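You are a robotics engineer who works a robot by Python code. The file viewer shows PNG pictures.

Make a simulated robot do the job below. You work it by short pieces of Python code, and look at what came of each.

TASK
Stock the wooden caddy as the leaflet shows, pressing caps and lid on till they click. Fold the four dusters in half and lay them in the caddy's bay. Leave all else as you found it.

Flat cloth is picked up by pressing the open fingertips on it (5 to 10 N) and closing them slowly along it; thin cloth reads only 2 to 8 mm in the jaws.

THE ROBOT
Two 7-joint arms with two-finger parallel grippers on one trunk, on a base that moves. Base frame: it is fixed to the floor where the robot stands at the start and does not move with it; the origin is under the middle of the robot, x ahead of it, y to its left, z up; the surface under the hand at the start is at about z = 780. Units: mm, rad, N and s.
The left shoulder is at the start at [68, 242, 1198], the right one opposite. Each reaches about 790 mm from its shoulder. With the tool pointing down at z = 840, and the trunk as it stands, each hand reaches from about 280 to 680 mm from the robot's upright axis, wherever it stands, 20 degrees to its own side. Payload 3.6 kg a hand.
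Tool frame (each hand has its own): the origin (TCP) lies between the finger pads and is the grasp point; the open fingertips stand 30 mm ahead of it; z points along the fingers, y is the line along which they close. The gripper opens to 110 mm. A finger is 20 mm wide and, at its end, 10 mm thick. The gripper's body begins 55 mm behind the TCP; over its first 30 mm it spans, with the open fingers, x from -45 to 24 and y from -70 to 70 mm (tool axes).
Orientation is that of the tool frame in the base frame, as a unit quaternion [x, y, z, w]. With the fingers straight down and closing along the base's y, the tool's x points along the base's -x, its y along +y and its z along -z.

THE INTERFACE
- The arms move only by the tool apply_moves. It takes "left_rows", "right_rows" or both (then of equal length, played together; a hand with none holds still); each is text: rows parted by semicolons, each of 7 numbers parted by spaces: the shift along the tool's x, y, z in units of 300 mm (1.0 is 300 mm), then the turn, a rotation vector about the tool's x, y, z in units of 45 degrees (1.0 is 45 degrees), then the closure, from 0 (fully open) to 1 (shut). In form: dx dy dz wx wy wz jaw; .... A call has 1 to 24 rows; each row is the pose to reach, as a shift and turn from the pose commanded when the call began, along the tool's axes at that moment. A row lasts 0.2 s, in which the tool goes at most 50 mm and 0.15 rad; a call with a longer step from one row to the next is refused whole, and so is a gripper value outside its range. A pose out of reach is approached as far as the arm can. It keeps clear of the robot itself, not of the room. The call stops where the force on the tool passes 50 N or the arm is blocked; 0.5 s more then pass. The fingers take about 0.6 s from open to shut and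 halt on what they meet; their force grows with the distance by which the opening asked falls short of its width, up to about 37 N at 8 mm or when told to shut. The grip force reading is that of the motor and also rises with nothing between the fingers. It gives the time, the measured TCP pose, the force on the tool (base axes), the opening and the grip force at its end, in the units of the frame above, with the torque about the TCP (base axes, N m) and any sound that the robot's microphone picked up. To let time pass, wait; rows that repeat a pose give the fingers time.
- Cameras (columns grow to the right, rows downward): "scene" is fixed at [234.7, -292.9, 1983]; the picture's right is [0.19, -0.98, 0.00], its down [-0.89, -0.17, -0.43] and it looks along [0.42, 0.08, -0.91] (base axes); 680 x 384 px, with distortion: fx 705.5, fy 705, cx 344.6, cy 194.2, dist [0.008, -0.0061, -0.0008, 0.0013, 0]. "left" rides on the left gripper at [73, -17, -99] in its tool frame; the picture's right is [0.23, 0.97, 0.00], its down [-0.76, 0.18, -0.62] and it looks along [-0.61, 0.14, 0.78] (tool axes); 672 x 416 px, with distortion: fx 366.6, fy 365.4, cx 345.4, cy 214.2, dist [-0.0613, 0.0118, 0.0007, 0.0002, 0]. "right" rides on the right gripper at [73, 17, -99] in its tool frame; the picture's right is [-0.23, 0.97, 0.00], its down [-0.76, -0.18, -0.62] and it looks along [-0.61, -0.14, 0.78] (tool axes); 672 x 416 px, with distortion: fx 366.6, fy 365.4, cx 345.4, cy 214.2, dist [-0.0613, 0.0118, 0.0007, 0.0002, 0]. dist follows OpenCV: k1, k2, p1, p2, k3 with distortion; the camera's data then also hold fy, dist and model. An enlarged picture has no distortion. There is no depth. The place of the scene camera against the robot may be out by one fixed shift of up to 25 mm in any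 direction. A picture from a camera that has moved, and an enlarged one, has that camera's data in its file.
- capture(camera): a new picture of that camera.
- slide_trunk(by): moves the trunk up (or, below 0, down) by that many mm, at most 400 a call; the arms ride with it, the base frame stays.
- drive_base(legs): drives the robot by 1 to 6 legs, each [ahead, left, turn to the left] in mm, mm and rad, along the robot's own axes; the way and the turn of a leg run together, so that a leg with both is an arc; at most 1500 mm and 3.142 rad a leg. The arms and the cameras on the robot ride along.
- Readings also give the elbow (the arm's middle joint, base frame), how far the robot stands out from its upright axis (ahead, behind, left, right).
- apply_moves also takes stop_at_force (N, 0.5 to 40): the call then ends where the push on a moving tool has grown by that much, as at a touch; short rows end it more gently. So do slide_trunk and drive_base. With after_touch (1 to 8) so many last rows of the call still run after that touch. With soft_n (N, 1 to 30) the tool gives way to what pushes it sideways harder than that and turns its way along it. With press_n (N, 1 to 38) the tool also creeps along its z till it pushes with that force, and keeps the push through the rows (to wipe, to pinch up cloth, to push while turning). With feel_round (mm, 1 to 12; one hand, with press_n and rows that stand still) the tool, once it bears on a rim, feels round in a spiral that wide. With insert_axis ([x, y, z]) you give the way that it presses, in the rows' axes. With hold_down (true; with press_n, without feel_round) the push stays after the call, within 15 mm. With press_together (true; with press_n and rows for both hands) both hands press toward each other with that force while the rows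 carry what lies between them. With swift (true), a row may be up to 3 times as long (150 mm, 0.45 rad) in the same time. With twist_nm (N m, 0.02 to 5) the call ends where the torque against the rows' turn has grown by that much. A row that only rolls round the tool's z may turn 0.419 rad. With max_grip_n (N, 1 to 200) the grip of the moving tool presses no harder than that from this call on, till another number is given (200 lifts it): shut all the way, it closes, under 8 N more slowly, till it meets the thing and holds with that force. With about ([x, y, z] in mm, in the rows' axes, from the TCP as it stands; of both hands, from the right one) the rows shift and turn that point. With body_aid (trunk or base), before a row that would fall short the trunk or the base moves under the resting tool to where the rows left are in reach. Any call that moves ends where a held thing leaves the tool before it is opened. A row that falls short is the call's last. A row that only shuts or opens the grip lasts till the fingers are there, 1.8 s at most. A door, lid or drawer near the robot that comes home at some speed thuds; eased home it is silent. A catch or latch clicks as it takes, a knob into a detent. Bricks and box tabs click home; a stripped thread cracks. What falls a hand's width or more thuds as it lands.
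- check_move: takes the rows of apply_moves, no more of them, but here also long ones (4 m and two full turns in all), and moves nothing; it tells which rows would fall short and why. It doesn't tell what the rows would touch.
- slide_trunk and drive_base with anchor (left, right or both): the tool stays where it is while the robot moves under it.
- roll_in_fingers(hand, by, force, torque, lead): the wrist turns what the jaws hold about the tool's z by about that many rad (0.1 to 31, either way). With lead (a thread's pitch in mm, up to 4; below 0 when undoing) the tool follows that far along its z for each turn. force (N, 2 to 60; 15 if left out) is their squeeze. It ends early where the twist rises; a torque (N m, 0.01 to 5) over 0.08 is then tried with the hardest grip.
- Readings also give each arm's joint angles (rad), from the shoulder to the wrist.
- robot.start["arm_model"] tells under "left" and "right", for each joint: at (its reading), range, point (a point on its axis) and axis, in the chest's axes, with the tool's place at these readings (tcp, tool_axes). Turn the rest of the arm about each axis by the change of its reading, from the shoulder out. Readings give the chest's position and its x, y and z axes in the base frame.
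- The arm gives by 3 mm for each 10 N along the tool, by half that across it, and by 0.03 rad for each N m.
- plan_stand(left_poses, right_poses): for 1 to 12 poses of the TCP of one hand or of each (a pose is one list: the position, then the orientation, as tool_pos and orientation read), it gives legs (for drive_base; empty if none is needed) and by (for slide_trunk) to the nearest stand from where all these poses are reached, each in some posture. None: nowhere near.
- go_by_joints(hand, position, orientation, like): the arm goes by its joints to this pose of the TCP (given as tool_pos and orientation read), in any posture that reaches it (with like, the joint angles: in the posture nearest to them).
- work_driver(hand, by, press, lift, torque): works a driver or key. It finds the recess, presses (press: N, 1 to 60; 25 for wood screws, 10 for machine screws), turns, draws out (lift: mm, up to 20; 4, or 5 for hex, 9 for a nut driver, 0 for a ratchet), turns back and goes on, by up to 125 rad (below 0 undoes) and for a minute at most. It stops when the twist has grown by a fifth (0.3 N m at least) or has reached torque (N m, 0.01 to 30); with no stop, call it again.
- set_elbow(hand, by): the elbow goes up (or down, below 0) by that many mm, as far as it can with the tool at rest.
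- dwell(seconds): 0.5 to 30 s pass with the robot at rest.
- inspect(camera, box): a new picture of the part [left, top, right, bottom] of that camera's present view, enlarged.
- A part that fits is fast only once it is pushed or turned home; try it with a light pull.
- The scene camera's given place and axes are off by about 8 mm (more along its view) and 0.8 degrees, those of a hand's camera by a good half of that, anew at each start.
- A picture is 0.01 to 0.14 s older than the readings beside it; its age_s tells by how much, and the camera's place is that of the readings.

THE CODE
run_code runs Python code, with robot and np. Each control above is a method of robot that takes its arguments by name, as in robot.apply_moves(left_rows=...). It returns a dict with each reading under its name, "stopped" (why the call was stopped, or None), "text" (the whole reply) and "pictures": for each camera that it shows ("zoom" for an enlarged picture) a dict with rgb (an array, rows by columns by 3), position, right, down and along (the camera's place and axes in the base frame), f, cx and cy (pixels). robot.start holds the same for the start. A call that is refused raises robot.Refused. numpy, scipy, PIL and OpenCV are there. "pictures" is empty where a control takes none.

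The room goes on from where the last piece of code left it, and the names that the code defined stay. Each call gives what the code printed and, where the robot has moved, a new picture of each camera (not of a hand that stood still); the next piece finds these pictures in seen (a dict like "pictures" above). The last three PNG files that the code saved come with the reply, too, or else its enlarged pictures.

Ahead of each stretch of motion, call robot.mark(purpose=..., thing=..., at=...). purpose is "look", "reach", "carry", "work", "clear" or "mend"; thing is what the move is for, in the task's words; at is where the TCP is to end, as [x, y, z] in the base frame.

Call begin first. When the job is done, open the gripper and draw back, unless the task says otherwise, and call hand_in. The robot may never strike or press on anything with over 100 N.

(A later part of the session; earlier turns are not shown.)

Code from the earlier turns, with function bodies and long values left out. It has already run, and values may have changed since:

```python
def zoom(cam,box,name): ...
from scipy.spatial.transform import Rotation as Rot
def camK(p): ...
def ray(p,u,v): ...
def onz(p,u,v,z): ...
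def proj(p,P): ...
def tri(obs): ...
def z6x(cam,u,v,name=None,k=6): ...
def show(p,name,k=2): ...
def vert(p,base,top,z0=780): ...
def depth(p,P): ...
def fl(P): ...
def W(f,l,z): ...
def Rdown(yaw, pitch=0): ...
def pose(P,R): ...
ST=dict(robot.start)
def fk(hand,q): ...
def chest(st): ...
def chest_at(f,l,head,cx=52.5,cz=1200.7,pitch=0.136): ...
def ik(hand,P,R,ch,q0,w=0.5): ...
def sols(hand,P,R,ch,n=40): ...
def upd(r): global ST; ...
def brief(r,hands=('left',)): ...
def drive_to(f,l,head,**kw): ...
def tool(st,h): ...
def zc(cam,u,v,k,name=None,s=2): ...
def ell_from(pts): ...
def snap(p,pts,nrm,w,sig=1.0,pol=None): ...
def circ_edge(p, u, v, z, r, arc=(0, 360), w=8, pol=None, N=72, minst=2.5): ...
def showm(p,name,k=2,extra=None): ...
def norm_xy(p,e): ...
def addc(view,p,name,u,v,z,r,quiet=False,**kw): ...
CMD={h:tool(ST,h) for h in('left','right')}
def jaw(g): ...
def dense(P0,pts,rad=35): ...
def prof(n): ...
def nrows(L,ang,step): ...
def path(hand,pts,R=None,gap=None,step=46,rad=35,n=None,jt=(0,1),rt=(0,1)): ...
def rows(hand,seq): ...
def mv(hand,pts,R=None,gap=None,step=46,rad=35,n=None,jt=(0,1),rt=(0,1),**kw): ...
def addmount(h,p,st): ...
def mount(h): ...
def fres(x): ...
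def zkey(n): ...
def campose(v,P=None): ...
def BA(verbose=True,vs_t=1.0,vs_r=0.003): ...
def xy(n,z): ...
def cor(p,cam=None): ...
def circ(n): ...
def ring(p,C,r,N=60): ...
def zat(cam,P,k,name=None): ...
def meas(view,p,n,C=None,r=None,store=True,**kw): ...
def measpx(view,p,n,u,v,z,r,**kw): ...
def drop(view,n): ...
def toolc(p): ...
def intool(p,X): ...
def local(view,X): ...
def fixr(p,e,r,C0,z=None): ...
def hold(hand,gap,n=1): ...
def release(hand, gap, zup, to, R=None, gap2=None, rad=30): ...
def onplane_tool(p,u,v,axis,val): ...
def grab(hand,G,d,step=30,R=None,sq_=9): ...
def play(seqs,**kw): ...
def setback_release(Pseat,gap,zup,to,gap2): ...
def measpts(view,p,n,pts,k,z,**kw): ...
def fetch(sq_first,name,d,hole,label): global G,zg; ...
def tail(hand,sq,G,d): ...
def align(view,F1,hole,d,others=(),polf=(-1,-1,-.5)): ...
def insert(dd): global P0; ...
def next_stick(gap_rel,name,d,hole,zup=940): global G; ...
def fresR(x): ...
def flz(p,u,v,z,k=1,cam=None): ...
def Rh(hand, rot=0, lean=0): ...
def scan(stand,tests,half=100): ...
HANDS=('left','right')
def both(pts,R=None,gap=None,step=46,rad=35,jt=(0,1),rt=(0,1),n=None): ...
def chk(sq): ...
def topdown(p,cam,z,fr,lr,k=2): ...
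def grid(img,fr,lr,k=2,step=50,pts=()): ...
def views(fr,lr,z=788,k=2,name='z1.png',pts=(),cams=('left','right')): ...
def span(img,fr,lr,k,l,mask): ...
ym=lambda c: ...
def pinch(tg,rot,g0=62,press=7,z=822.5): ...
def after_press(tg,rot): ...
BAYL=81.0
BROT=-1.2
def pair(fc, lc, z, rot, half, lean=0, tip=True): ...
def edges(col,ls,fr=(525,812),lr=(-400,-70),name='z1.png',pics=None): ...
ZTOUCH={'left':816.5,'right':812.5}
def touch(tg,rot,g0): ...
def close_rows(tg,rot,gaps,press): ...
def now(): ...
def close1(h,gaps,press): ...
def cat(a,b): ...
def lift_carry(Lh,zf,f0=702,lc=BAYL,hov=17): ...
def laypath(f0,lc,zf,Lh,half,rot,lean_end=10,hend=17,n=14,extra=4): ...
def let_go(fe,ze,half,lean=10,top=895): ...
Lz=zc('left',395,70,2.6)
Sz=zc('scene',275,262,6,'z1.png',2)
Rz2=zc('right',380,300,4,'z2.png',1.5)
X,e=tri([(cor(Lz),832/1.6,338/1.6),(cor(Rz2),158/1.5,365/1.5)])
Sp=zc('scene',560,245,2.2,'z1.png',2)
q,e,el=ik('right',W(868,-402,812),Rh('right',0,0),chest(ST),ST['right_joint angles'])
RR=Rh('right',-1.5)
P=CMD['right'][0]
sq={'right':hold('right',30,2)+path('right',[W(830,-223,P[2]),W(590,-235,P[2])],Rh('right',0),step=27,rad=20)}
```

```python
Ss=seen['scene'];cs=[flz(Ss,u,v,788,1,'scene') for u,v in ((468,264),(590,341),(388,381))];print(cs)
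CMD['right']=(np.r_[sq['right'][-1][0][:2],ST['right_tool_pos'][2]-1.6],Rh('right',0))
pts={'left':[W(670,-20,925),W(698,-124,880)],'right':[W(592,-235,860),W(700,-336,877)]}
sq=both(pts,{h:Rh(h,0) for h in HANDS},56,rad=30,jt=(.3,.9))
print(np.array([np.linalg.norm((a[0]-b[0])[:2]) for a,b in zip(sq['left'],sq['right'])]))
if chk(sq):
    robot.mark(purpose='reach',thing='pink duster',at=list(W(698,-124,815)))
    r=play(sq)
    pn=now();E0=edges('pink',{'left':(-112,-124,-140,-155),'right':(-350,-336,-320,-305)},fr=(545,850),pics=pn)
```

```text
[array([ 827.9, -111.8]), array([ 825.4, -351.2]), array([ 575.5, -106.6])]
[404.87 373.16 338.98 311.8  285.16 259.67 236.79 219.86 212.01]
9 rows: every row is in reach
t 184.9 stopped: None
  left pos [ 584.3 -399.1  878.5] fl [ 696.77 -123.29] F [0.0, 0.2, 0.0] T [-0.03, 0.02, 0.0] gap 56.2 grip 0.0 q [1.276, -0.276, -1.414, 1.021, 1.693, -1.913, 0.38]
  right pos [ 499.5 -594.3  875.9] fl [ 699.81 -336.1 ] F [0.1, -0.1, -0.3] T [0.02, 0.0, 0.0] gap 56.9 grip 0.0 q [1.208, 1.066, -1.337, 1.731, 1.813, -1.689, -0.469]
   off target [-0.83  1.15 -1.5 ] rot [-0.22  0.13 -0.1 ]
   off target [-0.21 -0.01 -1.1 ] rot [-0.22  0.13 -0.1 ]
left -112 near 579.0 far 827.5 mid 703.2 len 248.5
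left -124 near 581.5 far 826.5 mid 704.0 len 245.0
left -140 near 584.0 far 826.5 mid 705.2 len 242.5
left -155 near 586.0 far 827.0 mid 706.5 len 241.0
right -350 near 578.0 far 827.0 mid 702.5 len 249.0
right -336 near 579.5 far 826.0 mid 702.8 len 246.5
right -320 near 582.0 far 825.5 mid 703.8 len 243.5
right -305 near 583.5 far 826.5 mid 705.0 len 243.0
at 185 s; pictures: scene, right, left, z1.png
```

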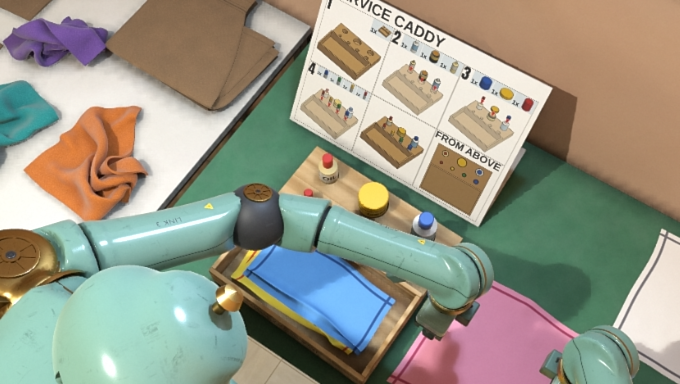

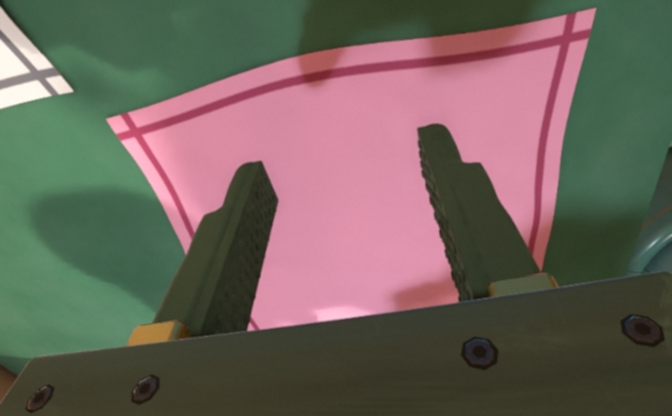

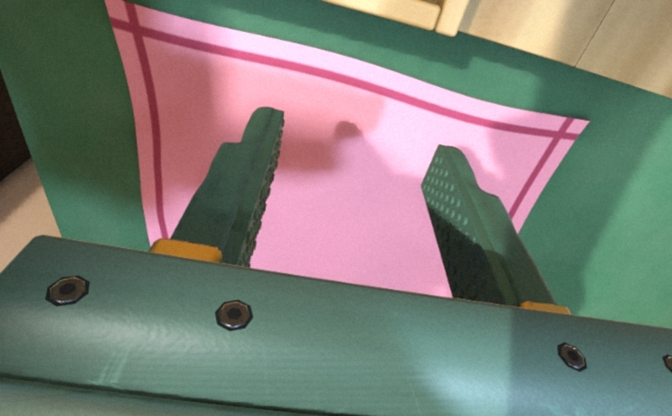

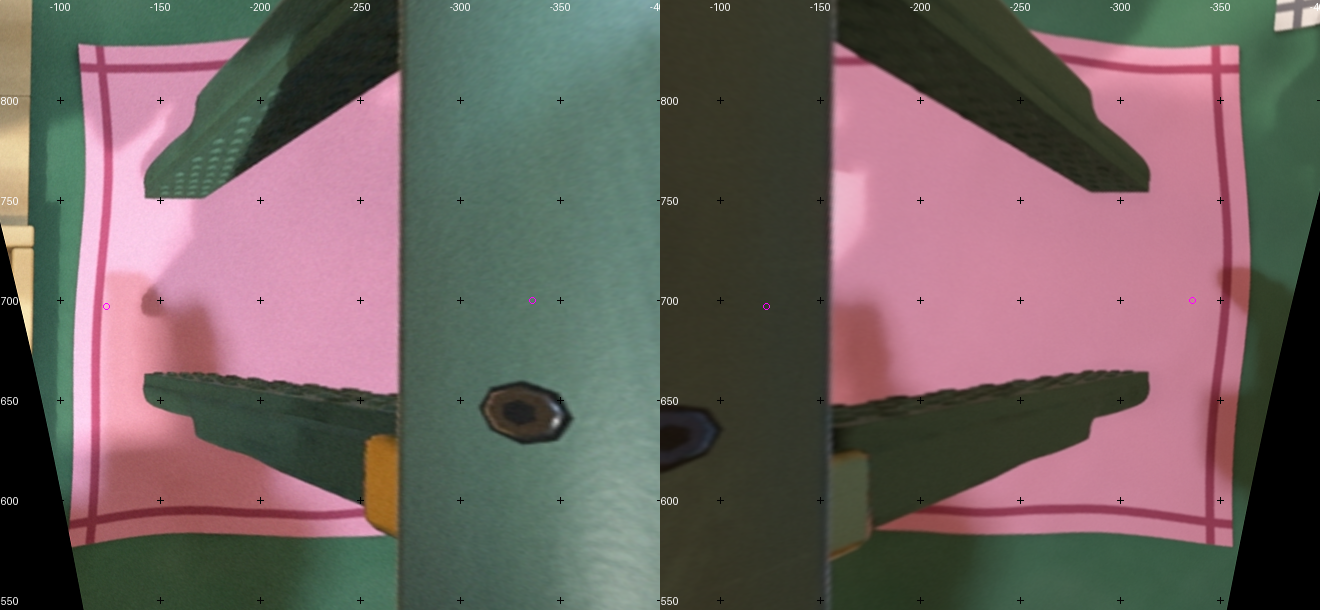

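```python
tg={'left':W(706.0,-130,0),'right':W(703.0,-339,0)};rot=-0.5
sq=both({h:[np.r_[tg[h][:2],ZTOUCH[h]+2]] for h in HANDS},{h:Rh(h,rot) for h in HANDS},48,step=35)
if chk(sq):
    robot.mark(purpose='work',thing='pink duster',at=list(W(705,-130,815)))
    r=play(sq,quiet=True);brief(r,HANDS)
    r=close_rows(tg,rot,[48]*3+list(np.linspace(48,14,10)[1:])+[7,0,0],9)
    pn=now();E1=edges('pink',{'left':(-120,-130,-145),'right':(-350,-339,-325)},fr=(565,830),pics=pn)
    zc('left',368,130,4,'z2.png',1.2);zc('right',338,135,4,'z3.png',1.2)
```

```text
2 rows: every row is in reach
t 185.9 stopped: None
  left pos [ 589.2 -408.6  816.6] fl [ 705.14 -129.94] F [0.1, 0.1, -0.2] T [-0.02, 0.05, 0.02] gap 48.2 grip 0.0 q [1.185, -0.375, -1.44, 0.742, 1.527, -1.716, 0.147]
  right pos [ 501.1 -597.5  813. ] fl [ 702.58 -338.35] F [0.2, 0.0, 0.1] T [0.01, 0.02, 0.01] gap 47.9 grip 0.2 q [1.089, 0.997, -1.342, 1.602, 1.674, -1.531, -0.572]
t 189.4 stopped: None
  left pos [ 588.2 -408.5  814.7] fl [ 704.19 -130.26] F [-0.6, -0.9, 10.2] T [0.02, 0.09, -0.02] gap 1.8 grip 37.3 q [1.18, -0.382, -1.435, 0.728, 1.518, -1.705, 0.134]
  right pos [ 501.4 -597.6  812.2] fl [ 702.9  -338.32] F [0.8, 0.5, 6.5] T [0.0, 0.01, 0.02] gap 1.8 grip 28.5 q [1.086, 0.995, -1.339, 1.597, 1.667, -1.524, -0.576]
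   left torque about l 0.090, f-force -0.2
   right torque about l 0.009, f-force 0.5
left -120 near 603.0 far 811.0 mid 707.0 len 208.0
left -130 near 604.5 far 810.5 mid 707.5 len 206.0
left -145 near 603.0 far 810.5 mid 706.8 len 207.5
right -350 near 591.5 far 800.0 mid 695.8 len 208.5
right -339 near 593.0 far 800.0 mid 696.5 len 207.0
right -325 near 594.5 far 801.5 mid 698.0 len 207.0
at 189 s; pictures: scene, right, left, z1.png, z2.png, z3.png
```

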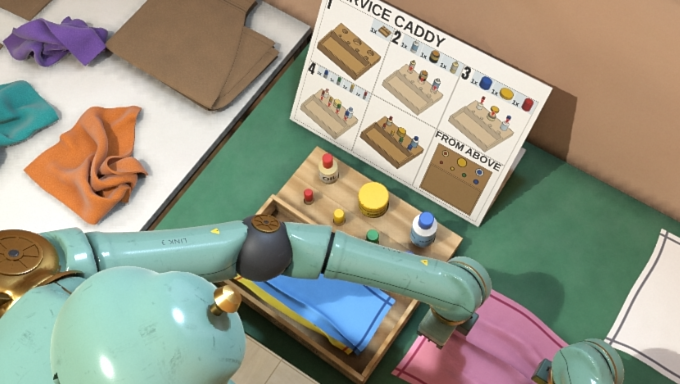

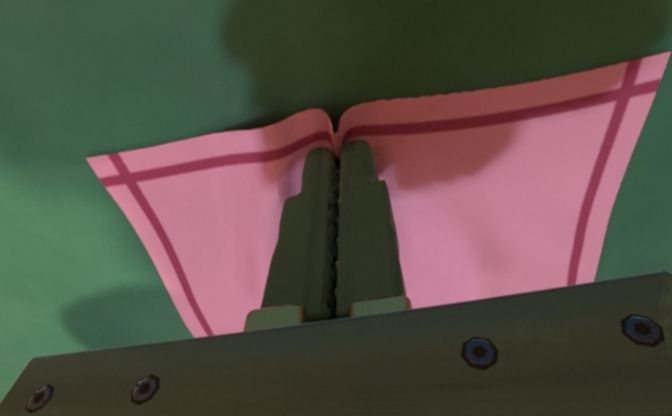

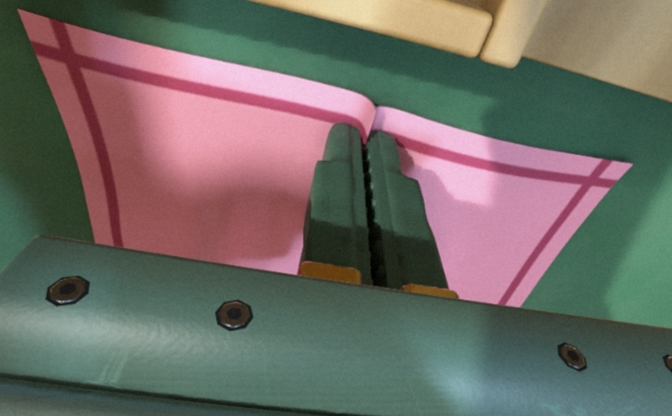

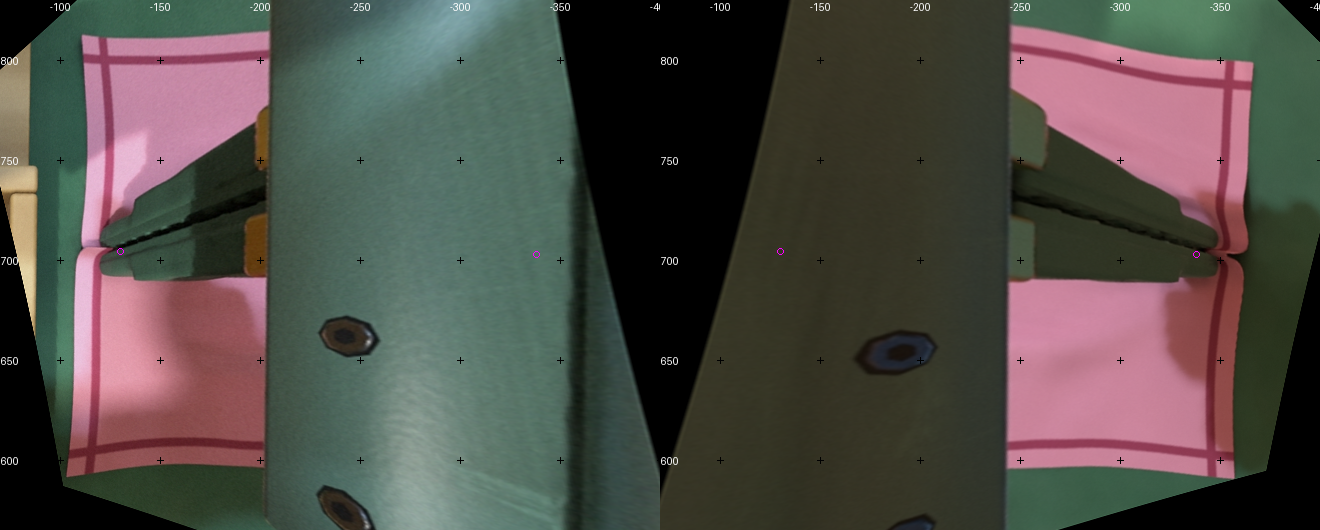

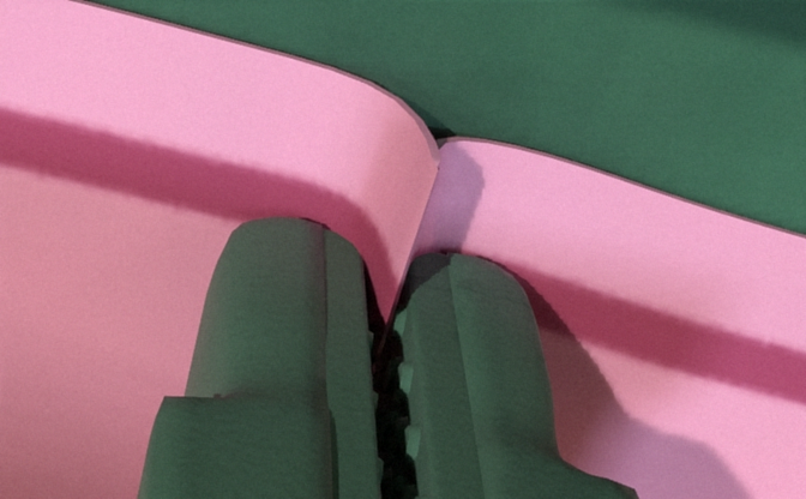

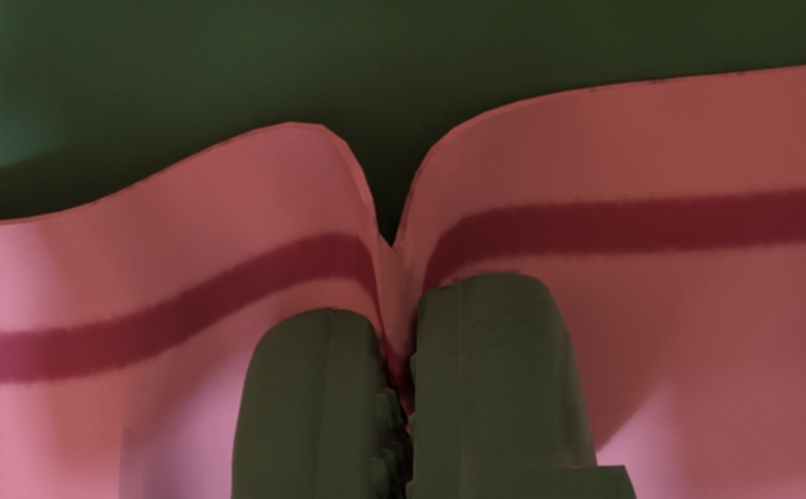

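```python
ZS=798.
sq,half=lift_carry(106,ZS,f0=703)
if chk(sq):
    robot.mark(purpose='carry',thing='pink duster',at=list(pair(597,BAYL,ZS+20,BROT,half,10)['left'][0]))
    r=play(sq)
    zc('scene',340,255,3.3,'z1.png',1.6);zc('right',350,90,2.6,'z2.png',1.2);zc('left',360,80,2.6,'z3.png',1.2)
```

```text
spacing 206.0823773366817 208.9049801618321
18 rows: every row is in reach
t 193.5 stopped: None
  left pos [ 717.7 -120.2  949.5] fl [703.58 185.79] F [0.0, -0.2, 0.2] T [0.02, 0.03, -0.01] gap 1.8 grip 37.5 q [1.251, 0.71, -1.21, 1.995, 2.042, -2.182, 0.445]
  right pos [ 629.4 -308.3  946.1] fl [700.51 -21.98] F [0.1, 0.1, 0.0] T [0.01, 0.01, 0.02] gap 1.8 grip 28.7 q [1.513, 0.335, -1.536, 1.74, 2.0, -1.915, 0.394]
   off target [-0.91  1.84 -1.5 ] rot [-0.1  -0.06  0.08]
   off target [-0.09  0.6  -1.9 ] rot [-0.19 -0.12  0.02]
at 194 s; pictures: scene, right, left, z1.png, z2.png, z3.png
```

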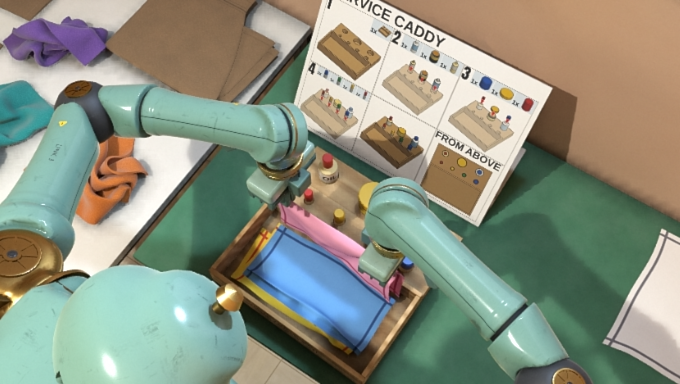

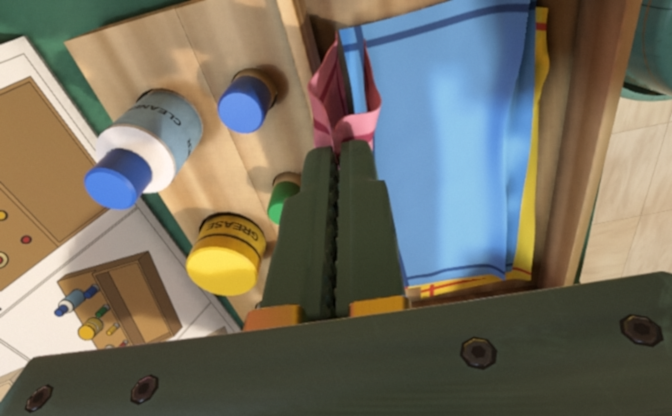

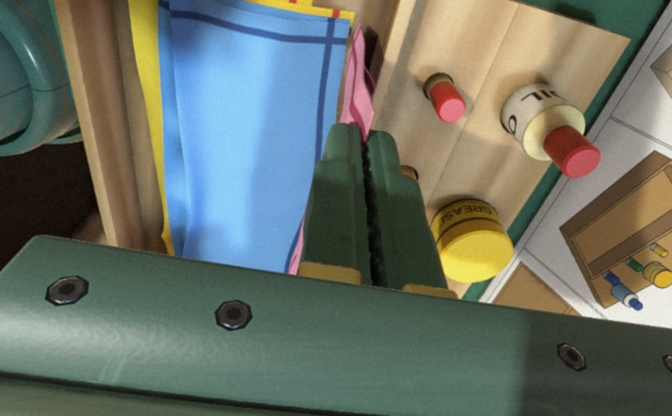

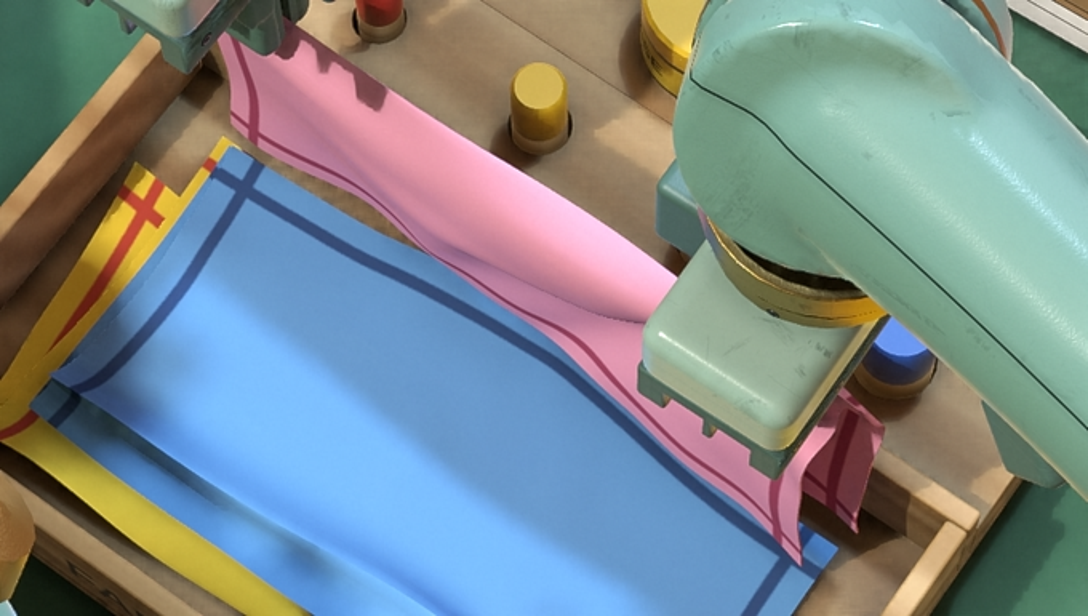

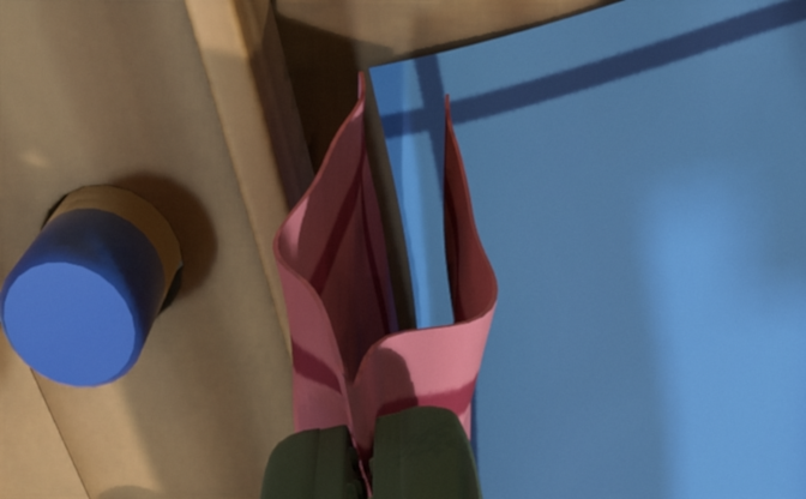

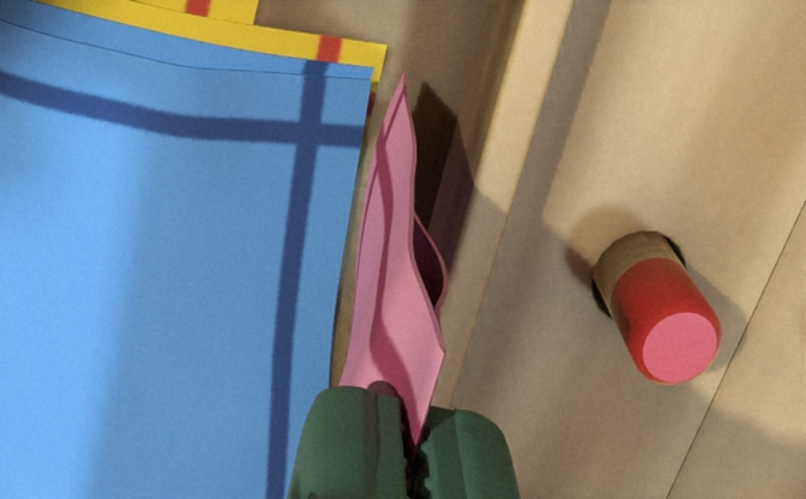

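```python
sq,fe,ze=laypath(703,BAYL,ZS,106,half,BROT,hend=20,extra=4)
if chk(sq):
    r=play(sq);print(fe,ze)
    zc('scene',325,280,3.2,'z1.png',1.6);zc('right',250,140,2.4,'z2.png',1.2);zc('left',460,130,2.6,'z3.png',1.2);
```

```text
14 rows: every row is in reach
t 197.6 stopped: None
  left pos [616.  -74.7 845.8] fl [592.16 185.41] F [0.2, -0.3, 0.0] T [0.06, 0.07, 0.01] gap 1.8 grip 36.9 q [0.824, 0.785, -1.316, 2.347, 1.379, -2.061, 0.597]
  right pos [ 527.7 -262.6  842.3] fl [589.01 -22.18] F [0.2, 0.0, -0.1] T [0.02, 0.04, 0.01] gap 1.8 grip 28.5 q [1.251, 0.389, -1.744, 2.115, 1.449, -1.859, 0.754]
   off target [-0.39  1.07 -1.74] rot [-0.07  0.03  0.07]
   off target [ 0.44  0.02 -2.24] rot [ 0.17 -0.1  -0.07]
596.0 818.0
at 198 s; pictures: scene, right, left, z1.png, z2.png, z3.png
```

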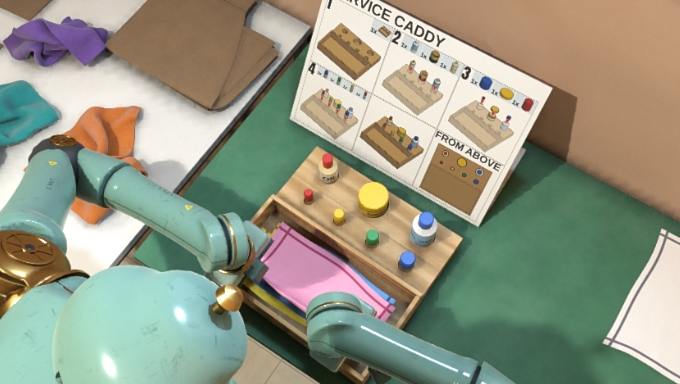

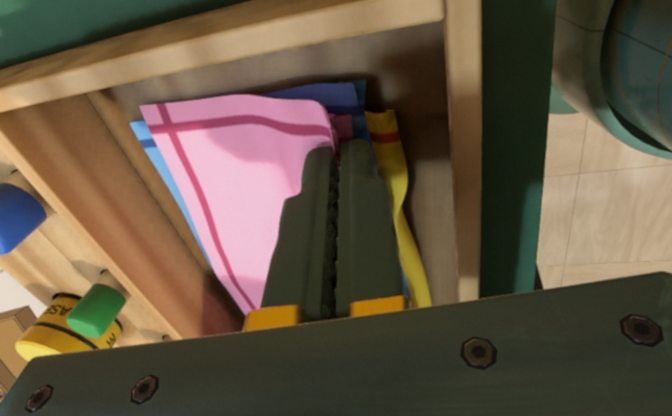

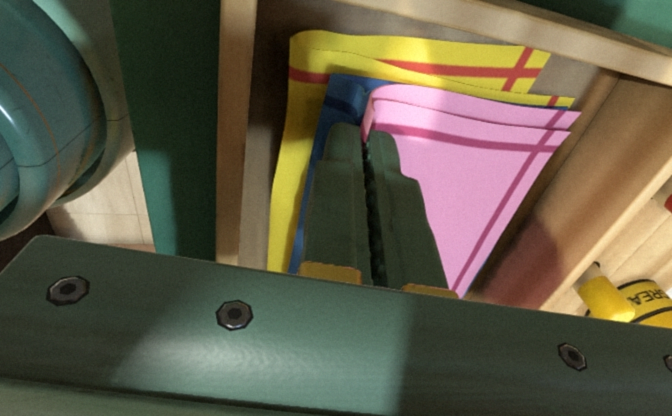

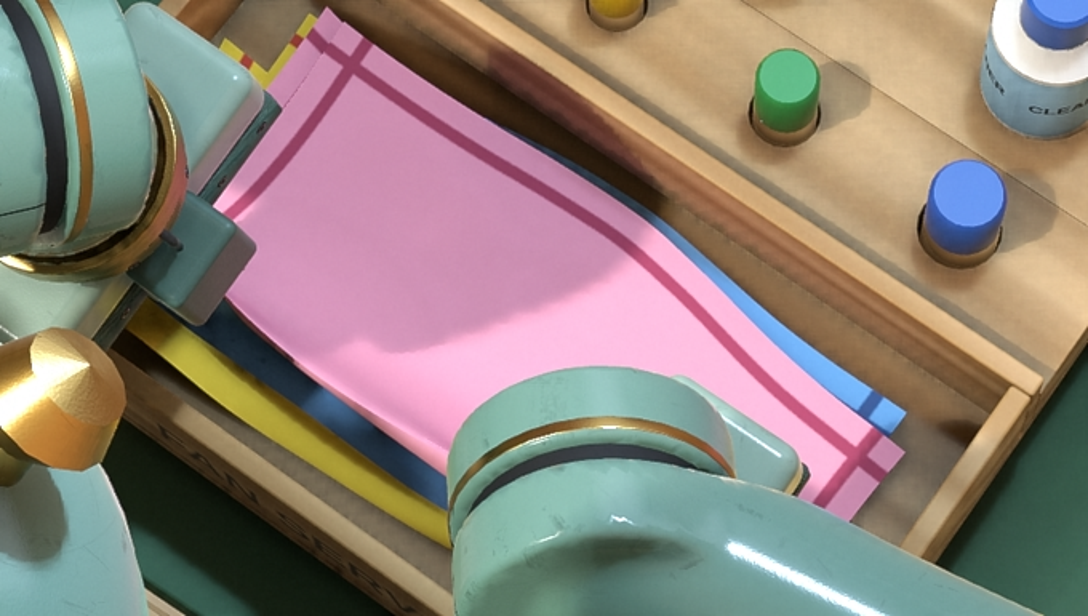

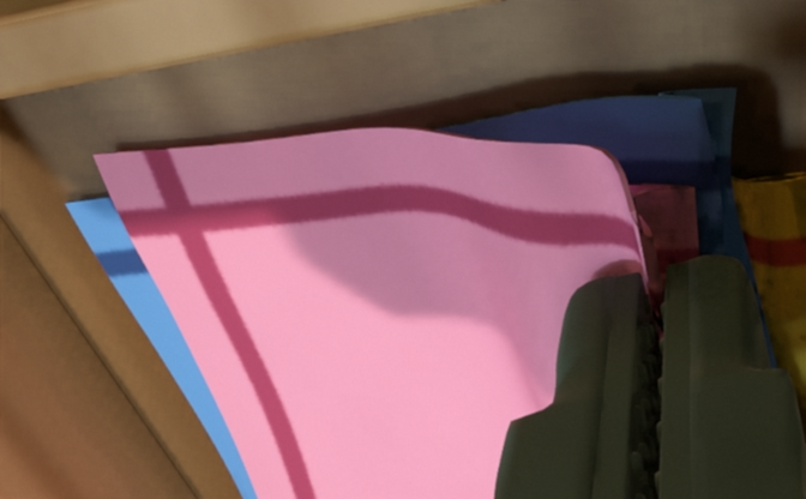

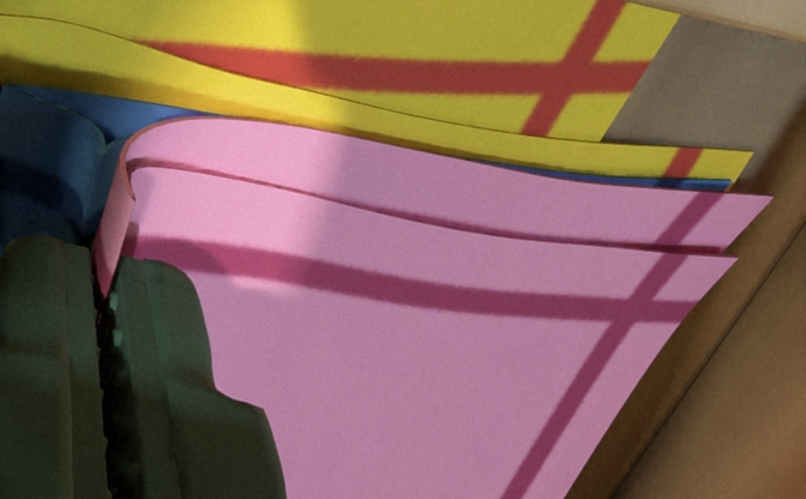

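```python
sq=let_go(fe,ze,half)
if chk(sq):
    robot.mark(purpose='clear',thing='pink duster',at=list(sq['left'][-1][0]))
    r=play(sq)
    zc('left',395,70,2.6,'z1.png',1.3);zc('right',315,85,2.6,'z2.png',1.3)
RW=Rdown(135)*Rot.from_euler('y',np.radians(14))
def tipP(f,l,z,R): return W(f,l,z)-30*R.apply([0,0,1])
for f,l,z in ((869,-409,786),(869,-409,830),(600,-142,786)):
    q,e,el=ik('right',tipP(f,l,z,RW),RW,chest(ST),ST['right_joint angles']);print(q,round(e,2),fl(el),el[2])
```

```text
5 rows: every row is in reach
t 200.0 stopped: None
  left pos [630.8 -81.1 923.8] fl [608.29 185.67] F [-0.1, 0.1, 0.3] T [-0.02, 0.03, 0.0] gap 49.7 grip 0.1 q [1.121, 0.785, -1.269, 2.328, 1.943, -2.175, 0.689]
  right pos [ 542.2 -269.6  919.4] fl [605.11 -22.59] F [0.0, 0.0, 0.0] T [0.02, 0.0, -0.01] gap 50.0 grip 0.0 q [1.44, 0.393, -1.613, 2.08, 1.899, -1.906, 0.684]
   off target [-0.82  1.66 -1.2 ] rot [-0.19 -0.12  0.02]
   off target [-0.29  0.02 -2.6 ] rot [-0.06  0.1  -0.08]
[ 1.33  0.56 -1.53  0.68  1.63 -1.26 -1.86] 0.01 [ 559.63 -357.52] 1098.4078472240146
[ 1.39  0.64 -1.49  0.84  1.64 -1.39 -1.76] 0.01 [ 551.71 -379.29] 1117.996029210974
[ 1.18  0.67 -1.75  2.16  1.38 -1.91 -0.22] 0.0 [ 521.59 -383.87] 1062.8885533698833
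at 200 s; pictures: scene, right, left, z1.png, z2.png
```

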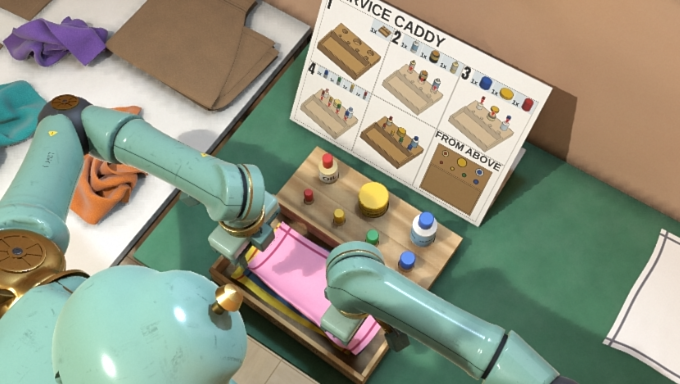

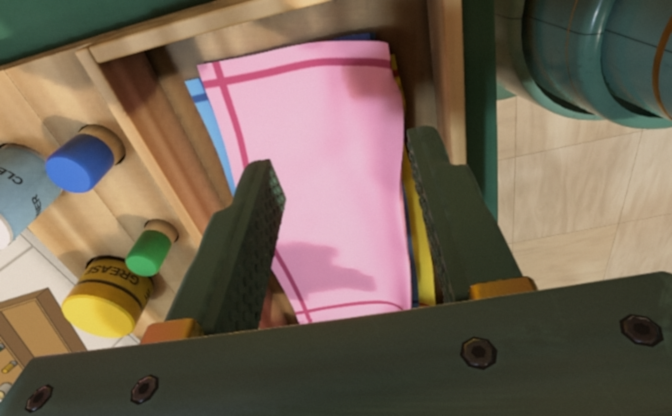

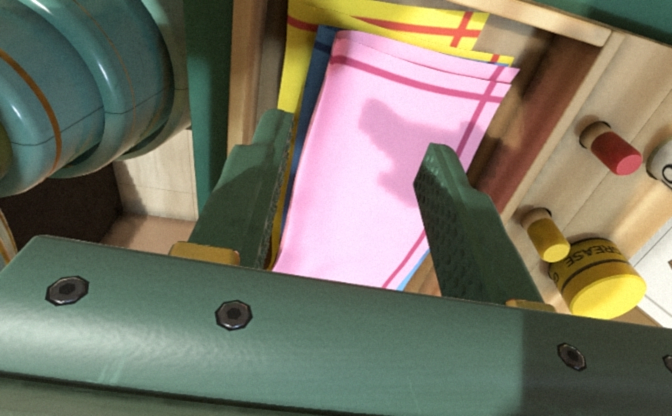

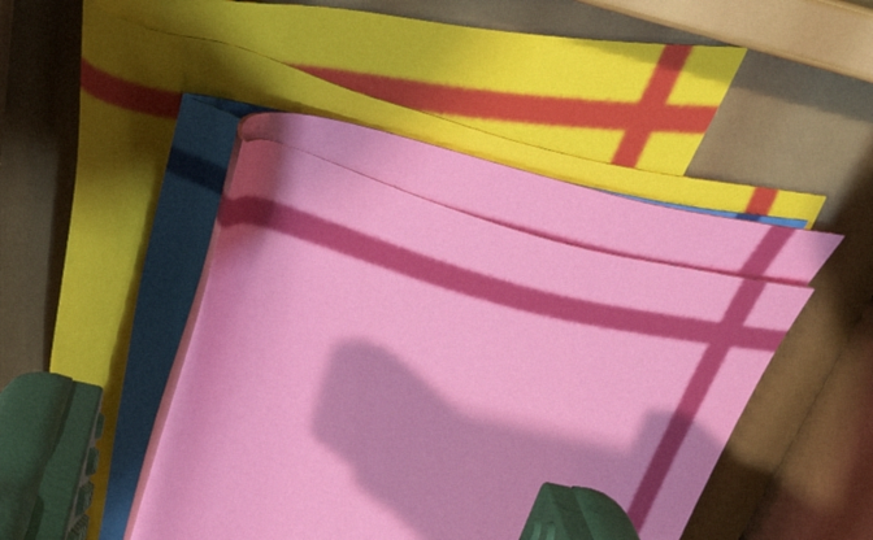

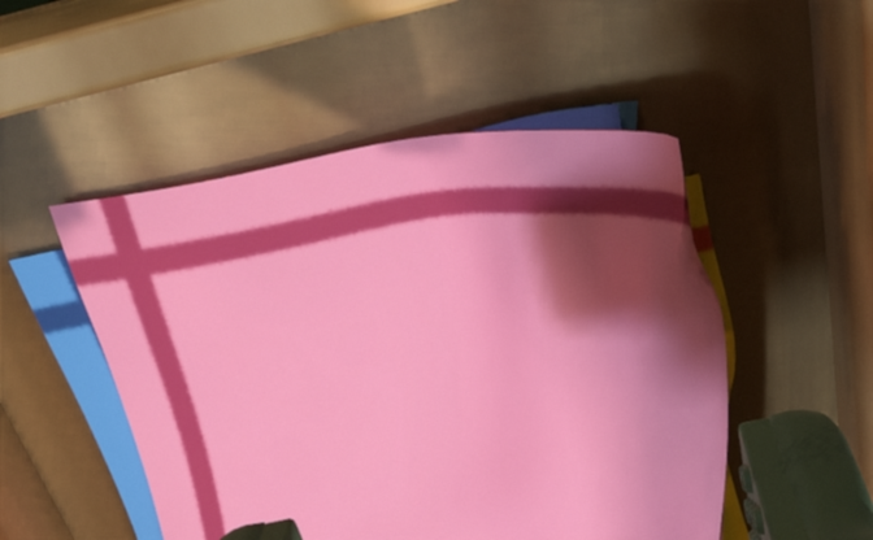

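```python
sq={'right':path('right',[W(690,-160,915),tipP(866,-406,835,RW),tipP(869,-409,788,RW)],RW,24,rad=35,rt=(0,.85))}
if chk(sq):
    robot.mark(purpose='reach',thing='white duster',at=list(tipP(869,-409,784,RW)))
    r=play(sq);print(ST['stands out'],fl(ST['right_elbow']))
    zc('scene',345,305,4,'z1.png',2)
```

```text
13 rows: every row is in reach
t 203.7 stopped: None
  right pos [ 620.2 -724.1  815.1] fl [ 863.23 -404.73] F [-0.4, -0.7, 1.5] T [-0.02, 0.01, -0.01] gap 24.1 grip 0.0 q [1.239, 0.55, -1.243, 0.693, 1.449, -1.365, -1.861]
   off target [-0.93 -0.52 -2.01] rot [-0.05  0.06 -0.11]
[680.0, 330.0, 510.0, 470.0] [ 553.31 -355.72]
at 204 s; pictures: scene, right, z1.png
```

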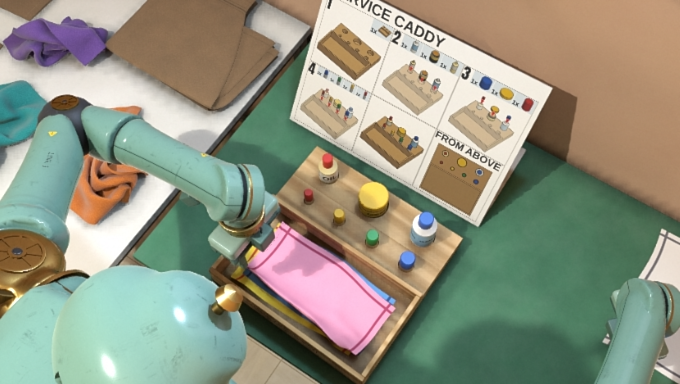

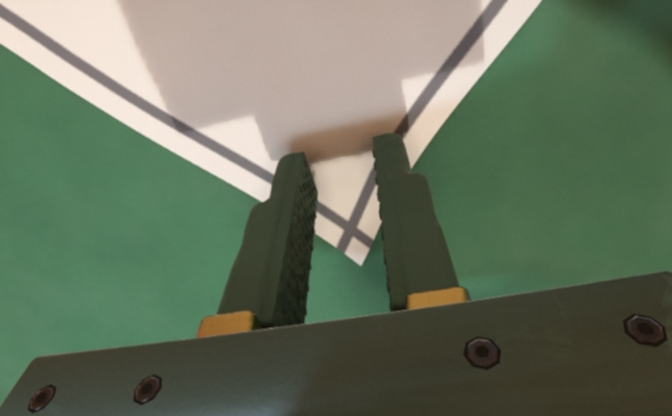

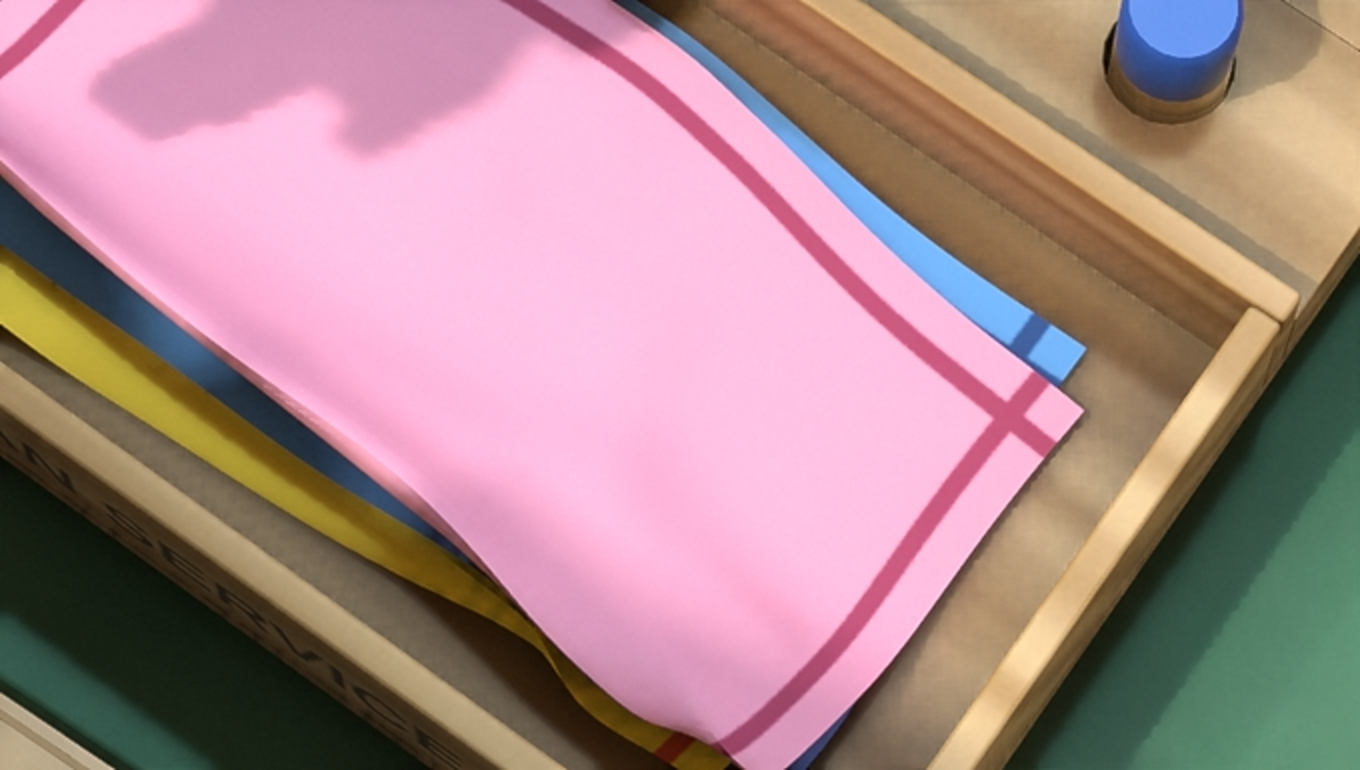

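```python
P=CMD['right'][0];Pe=P+W(-278,268,0)
robot.mark(purpose='carry',thing='white duster',at=list(Pe))
sq={'right':hold('right',24,3)+path('right',[Pe],step=28)}
if chk(sq): r=play(sq,press_n=5)
```

```text
19 rows: every row is in reach
t 208.0 stopped: None
  right pos [ 484.1 -374.5  811.1] fl [ 595.32 -142.11] F [7.6, -17.3, 28.7] T [-0.49, 0.04, 0.15] gap 24.1 grip 0.0 q [0.969, 0.681, -1.538, 2.161, 1.337, -2.087, -0.244]
   off target [ 6.05 -9.58 -6.01] rot [-1.7  -0.89  0.05]
at 208 s; pictures: scene, right
```

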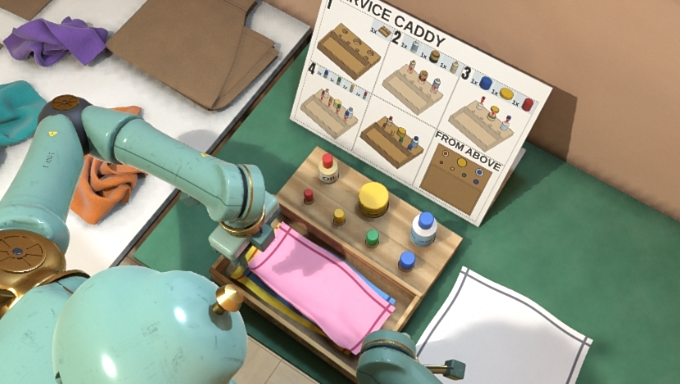

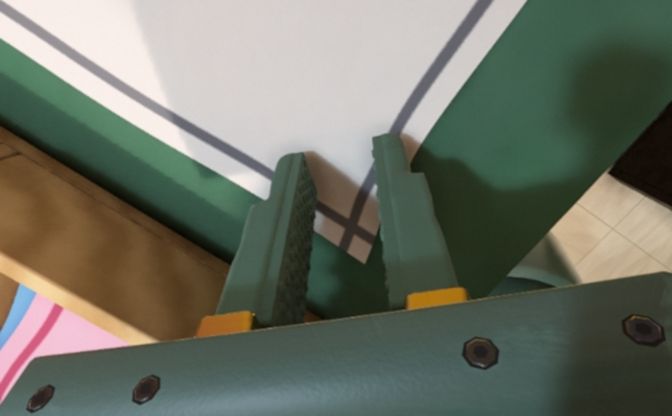

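```python
Ss=seen['scene'];print([flz(Ss,u,v,788,1,'scene') for u,v in ((464,267),(593,340))],flz(seen['right'],365,264,784,1,'right'))
CMD['right']=(Pe+15*RW.apply([0,0,1]),RW)
pts={'left':[W(660,20,928),W(695,-124,880)],'right':[CMD['right'][0]+W(8,-8,75),W(696,-336,880)]}
sq=both(pts,{h:Rh(h,0) for h in HANDS},62,rad=35,jt=(.3,.9),rt=(.15,1))
print(np.array([np.linalg.norm((a[0]-b[0])[:2]) for a,b in zip(sq['left'],sq['right'])]))
if chk(sq):
    robot.mark(purpose='reach',thing='white duster',at=list(W(695,-124,815)))
    r=play(sq)
    pn=now();E0=edges('white',{'left':(-112,-124,-140,-155),'right':(-350,-336,-320,-305)},fr=(545,850),pics=pn)
```

```text
[array([ 819. , -108.8]), array([ 829.8, -354.6])] [ 571.5 -115.3]
[310.12 281.45 256.9  246.82 237.19 228.68 220.59 214.7  212.  ]
9 rows: every row is in reach
t 210.3 stopped: None
  left pos [ 581.  -397.8  878.8] fl [ 693.23 -123.47] F [0.0, 0.3, 0.2] T [-0.03, 0.04, 0.01] gap 60.5 grip 0.1 q [1.196, -0.293, -1.292, 1.028, 1.613, -2.028, 0.403]
  right pos [ 495.6 -592.6  878.3] fl [ 695.55 -336.15] F [0.3, -0.1, -0.1] T [0.02, 0.04, 0.0] gap 62.3 grip 0.0 q [1.089, 1.061, -1.176, 1.752, 1.808, -1.775, -0.443]
   off target [-1.4   1.22 -1.2 ] rot [ 0.13  0.22 -0.1 ]
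   off target [-0.47  0.05 -1.7 ] rot [-0.16  0.03 -0.29]
left -112 near 567.5 far 815.5 mid 691.5 len 248.0
left -124 near 571.0 far 819.0 mid 695.0 len 248.0
left -140 near 574.0 far 820.0 mid 697.0 len 246.0
left -155 near 576.5 far 821.5 mid 699.0 len 245.0
right -350 near 577.5 far 827.0 mid 702.2 len 249.5
right -336 near 579.0 far 826.0 mid 702.5 len 247.0
right -320 near 580.5 far 826.0 mid 703.2 len 245.5
right -305 near 581.5 far 826.5 mid 704.0 len 245.0
at 210 s; pictures: scene, right, left, z1.png
```

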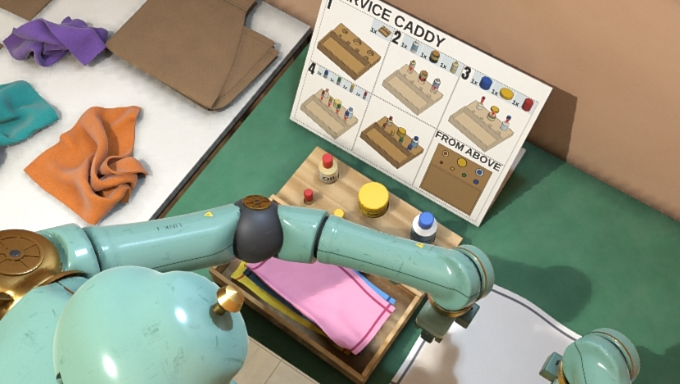

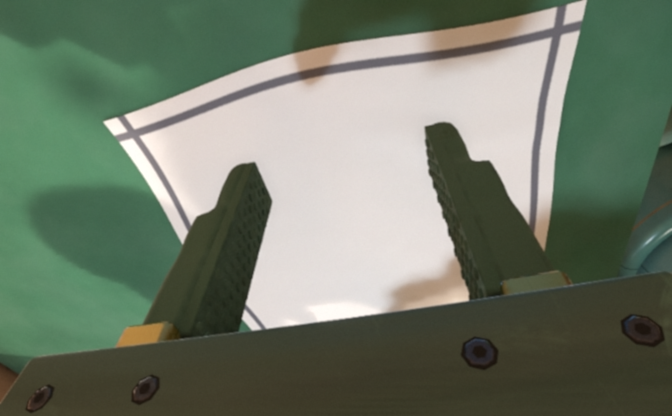

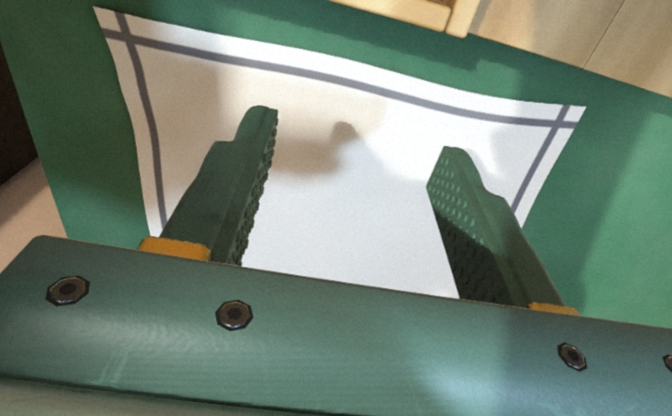

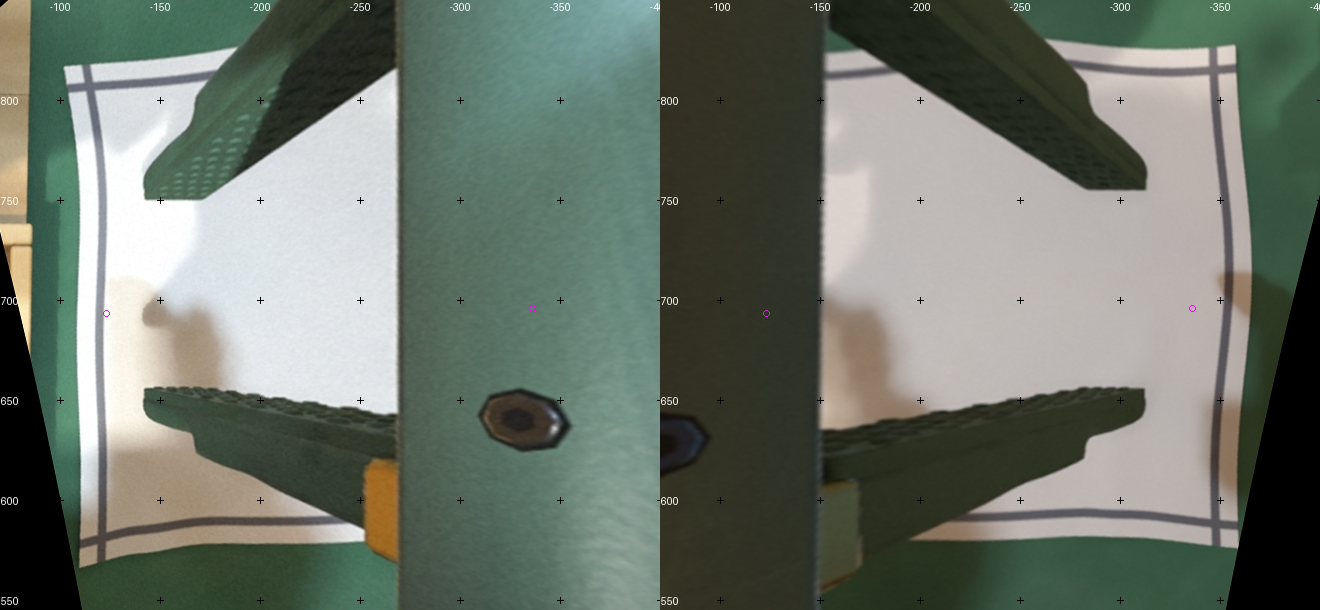

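```python
tg={'left':W(699.0,-128,0),'right':W(698.5,-339,0)};rot=1.0
sq=both({h:[np.r_[tg[h][:2],ZTOUCH[h]+2]] for h in HANDS},{h:Rh(h,rot) for h in HANDS},48,step=35)
if chk(sq):
    robot.mark(purpose='work',thing='white duster',at=list(W(698,-128,815)))
    r=play(sq,quiet=True);brief(r,HANDS)
    r=close_rows(tg,rot,[48]*3+list(np.linspace(48,14,10)[1:])+[7,0,0],9)
    pn=now();E1=edges('white',{'left':(-120,-128,-145),'right':(-350,-339,-325)},fr=(560,830),pics=pn)
    zc('left',368,130,4,'z2.png',1.2);zc('right',338,135,4,'z3.png',1.2)
```

```text
2 rows: every row is in reach
t 211.2 stopped: None
  left pos [ 583.6 -403.3  818. ] fl [ 697.86 -127.41] F [-0.1, 0.2, 0.3] T [-0.02, 0.01, -0.01] gap 47.5 grip 0.0 q [1.117, -0.353, -1.332, 0.826, 1.433, -1.808, 0.225]
  right pos [ 496.4 -595.6  812.6] fl [ 697.52 -338.56] F [0.0, -0.1, -0.1] T [0.02, -0.01, 0.0] gap 48.2 grip 0.0 q [0.969, 0.991, -1.18, 1.623, 1.648, -1.607, -0.583]
t 216.6 stopped: None
  left pos [ 582.6 -403.4  815.1] fl [ 696.99 -127.91] F [-2.4, 1.4, 10.3] T [0.09, 0.07, 0.01] gap 1.8 grip 35.4 q [1.114, -0.363, -1.326, 0.798, 1.424, -1.791, 0.197]
  right pos [ 496.5 -595.9  812. ] fl [ 697.73 -338.79] F [1.0, 0.9, 8.9] T [0.0, 0.01, 0.02] gap 2.2 grip 32.9 q [0.965, 0.99, -1.178, 1.618, 1.641, -1.6, -0.593]
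   left torque about l 0.101, f-force -2.8
   right torque about l 0.009, f-force 0.5
left -120 near 585.5 far 800.5 mid 693.0 len 215.0
left -128 near 588.0 far 801.0 mid 694.5 len 213.0
left -145 near 591.0 far 801.5 mid 696.2 len 210.5
right -350 near 600.0 far 794.5 mid 697.2 len 194.5
right -339 near 600.5 far 795.0 mid 697.8 len 194.5
right -325 near 601.5 far 796.0 mid 698.8 len 194.5
at 217 s; pictures: scene, right, left, z1.png, z2.png, z3.png
```

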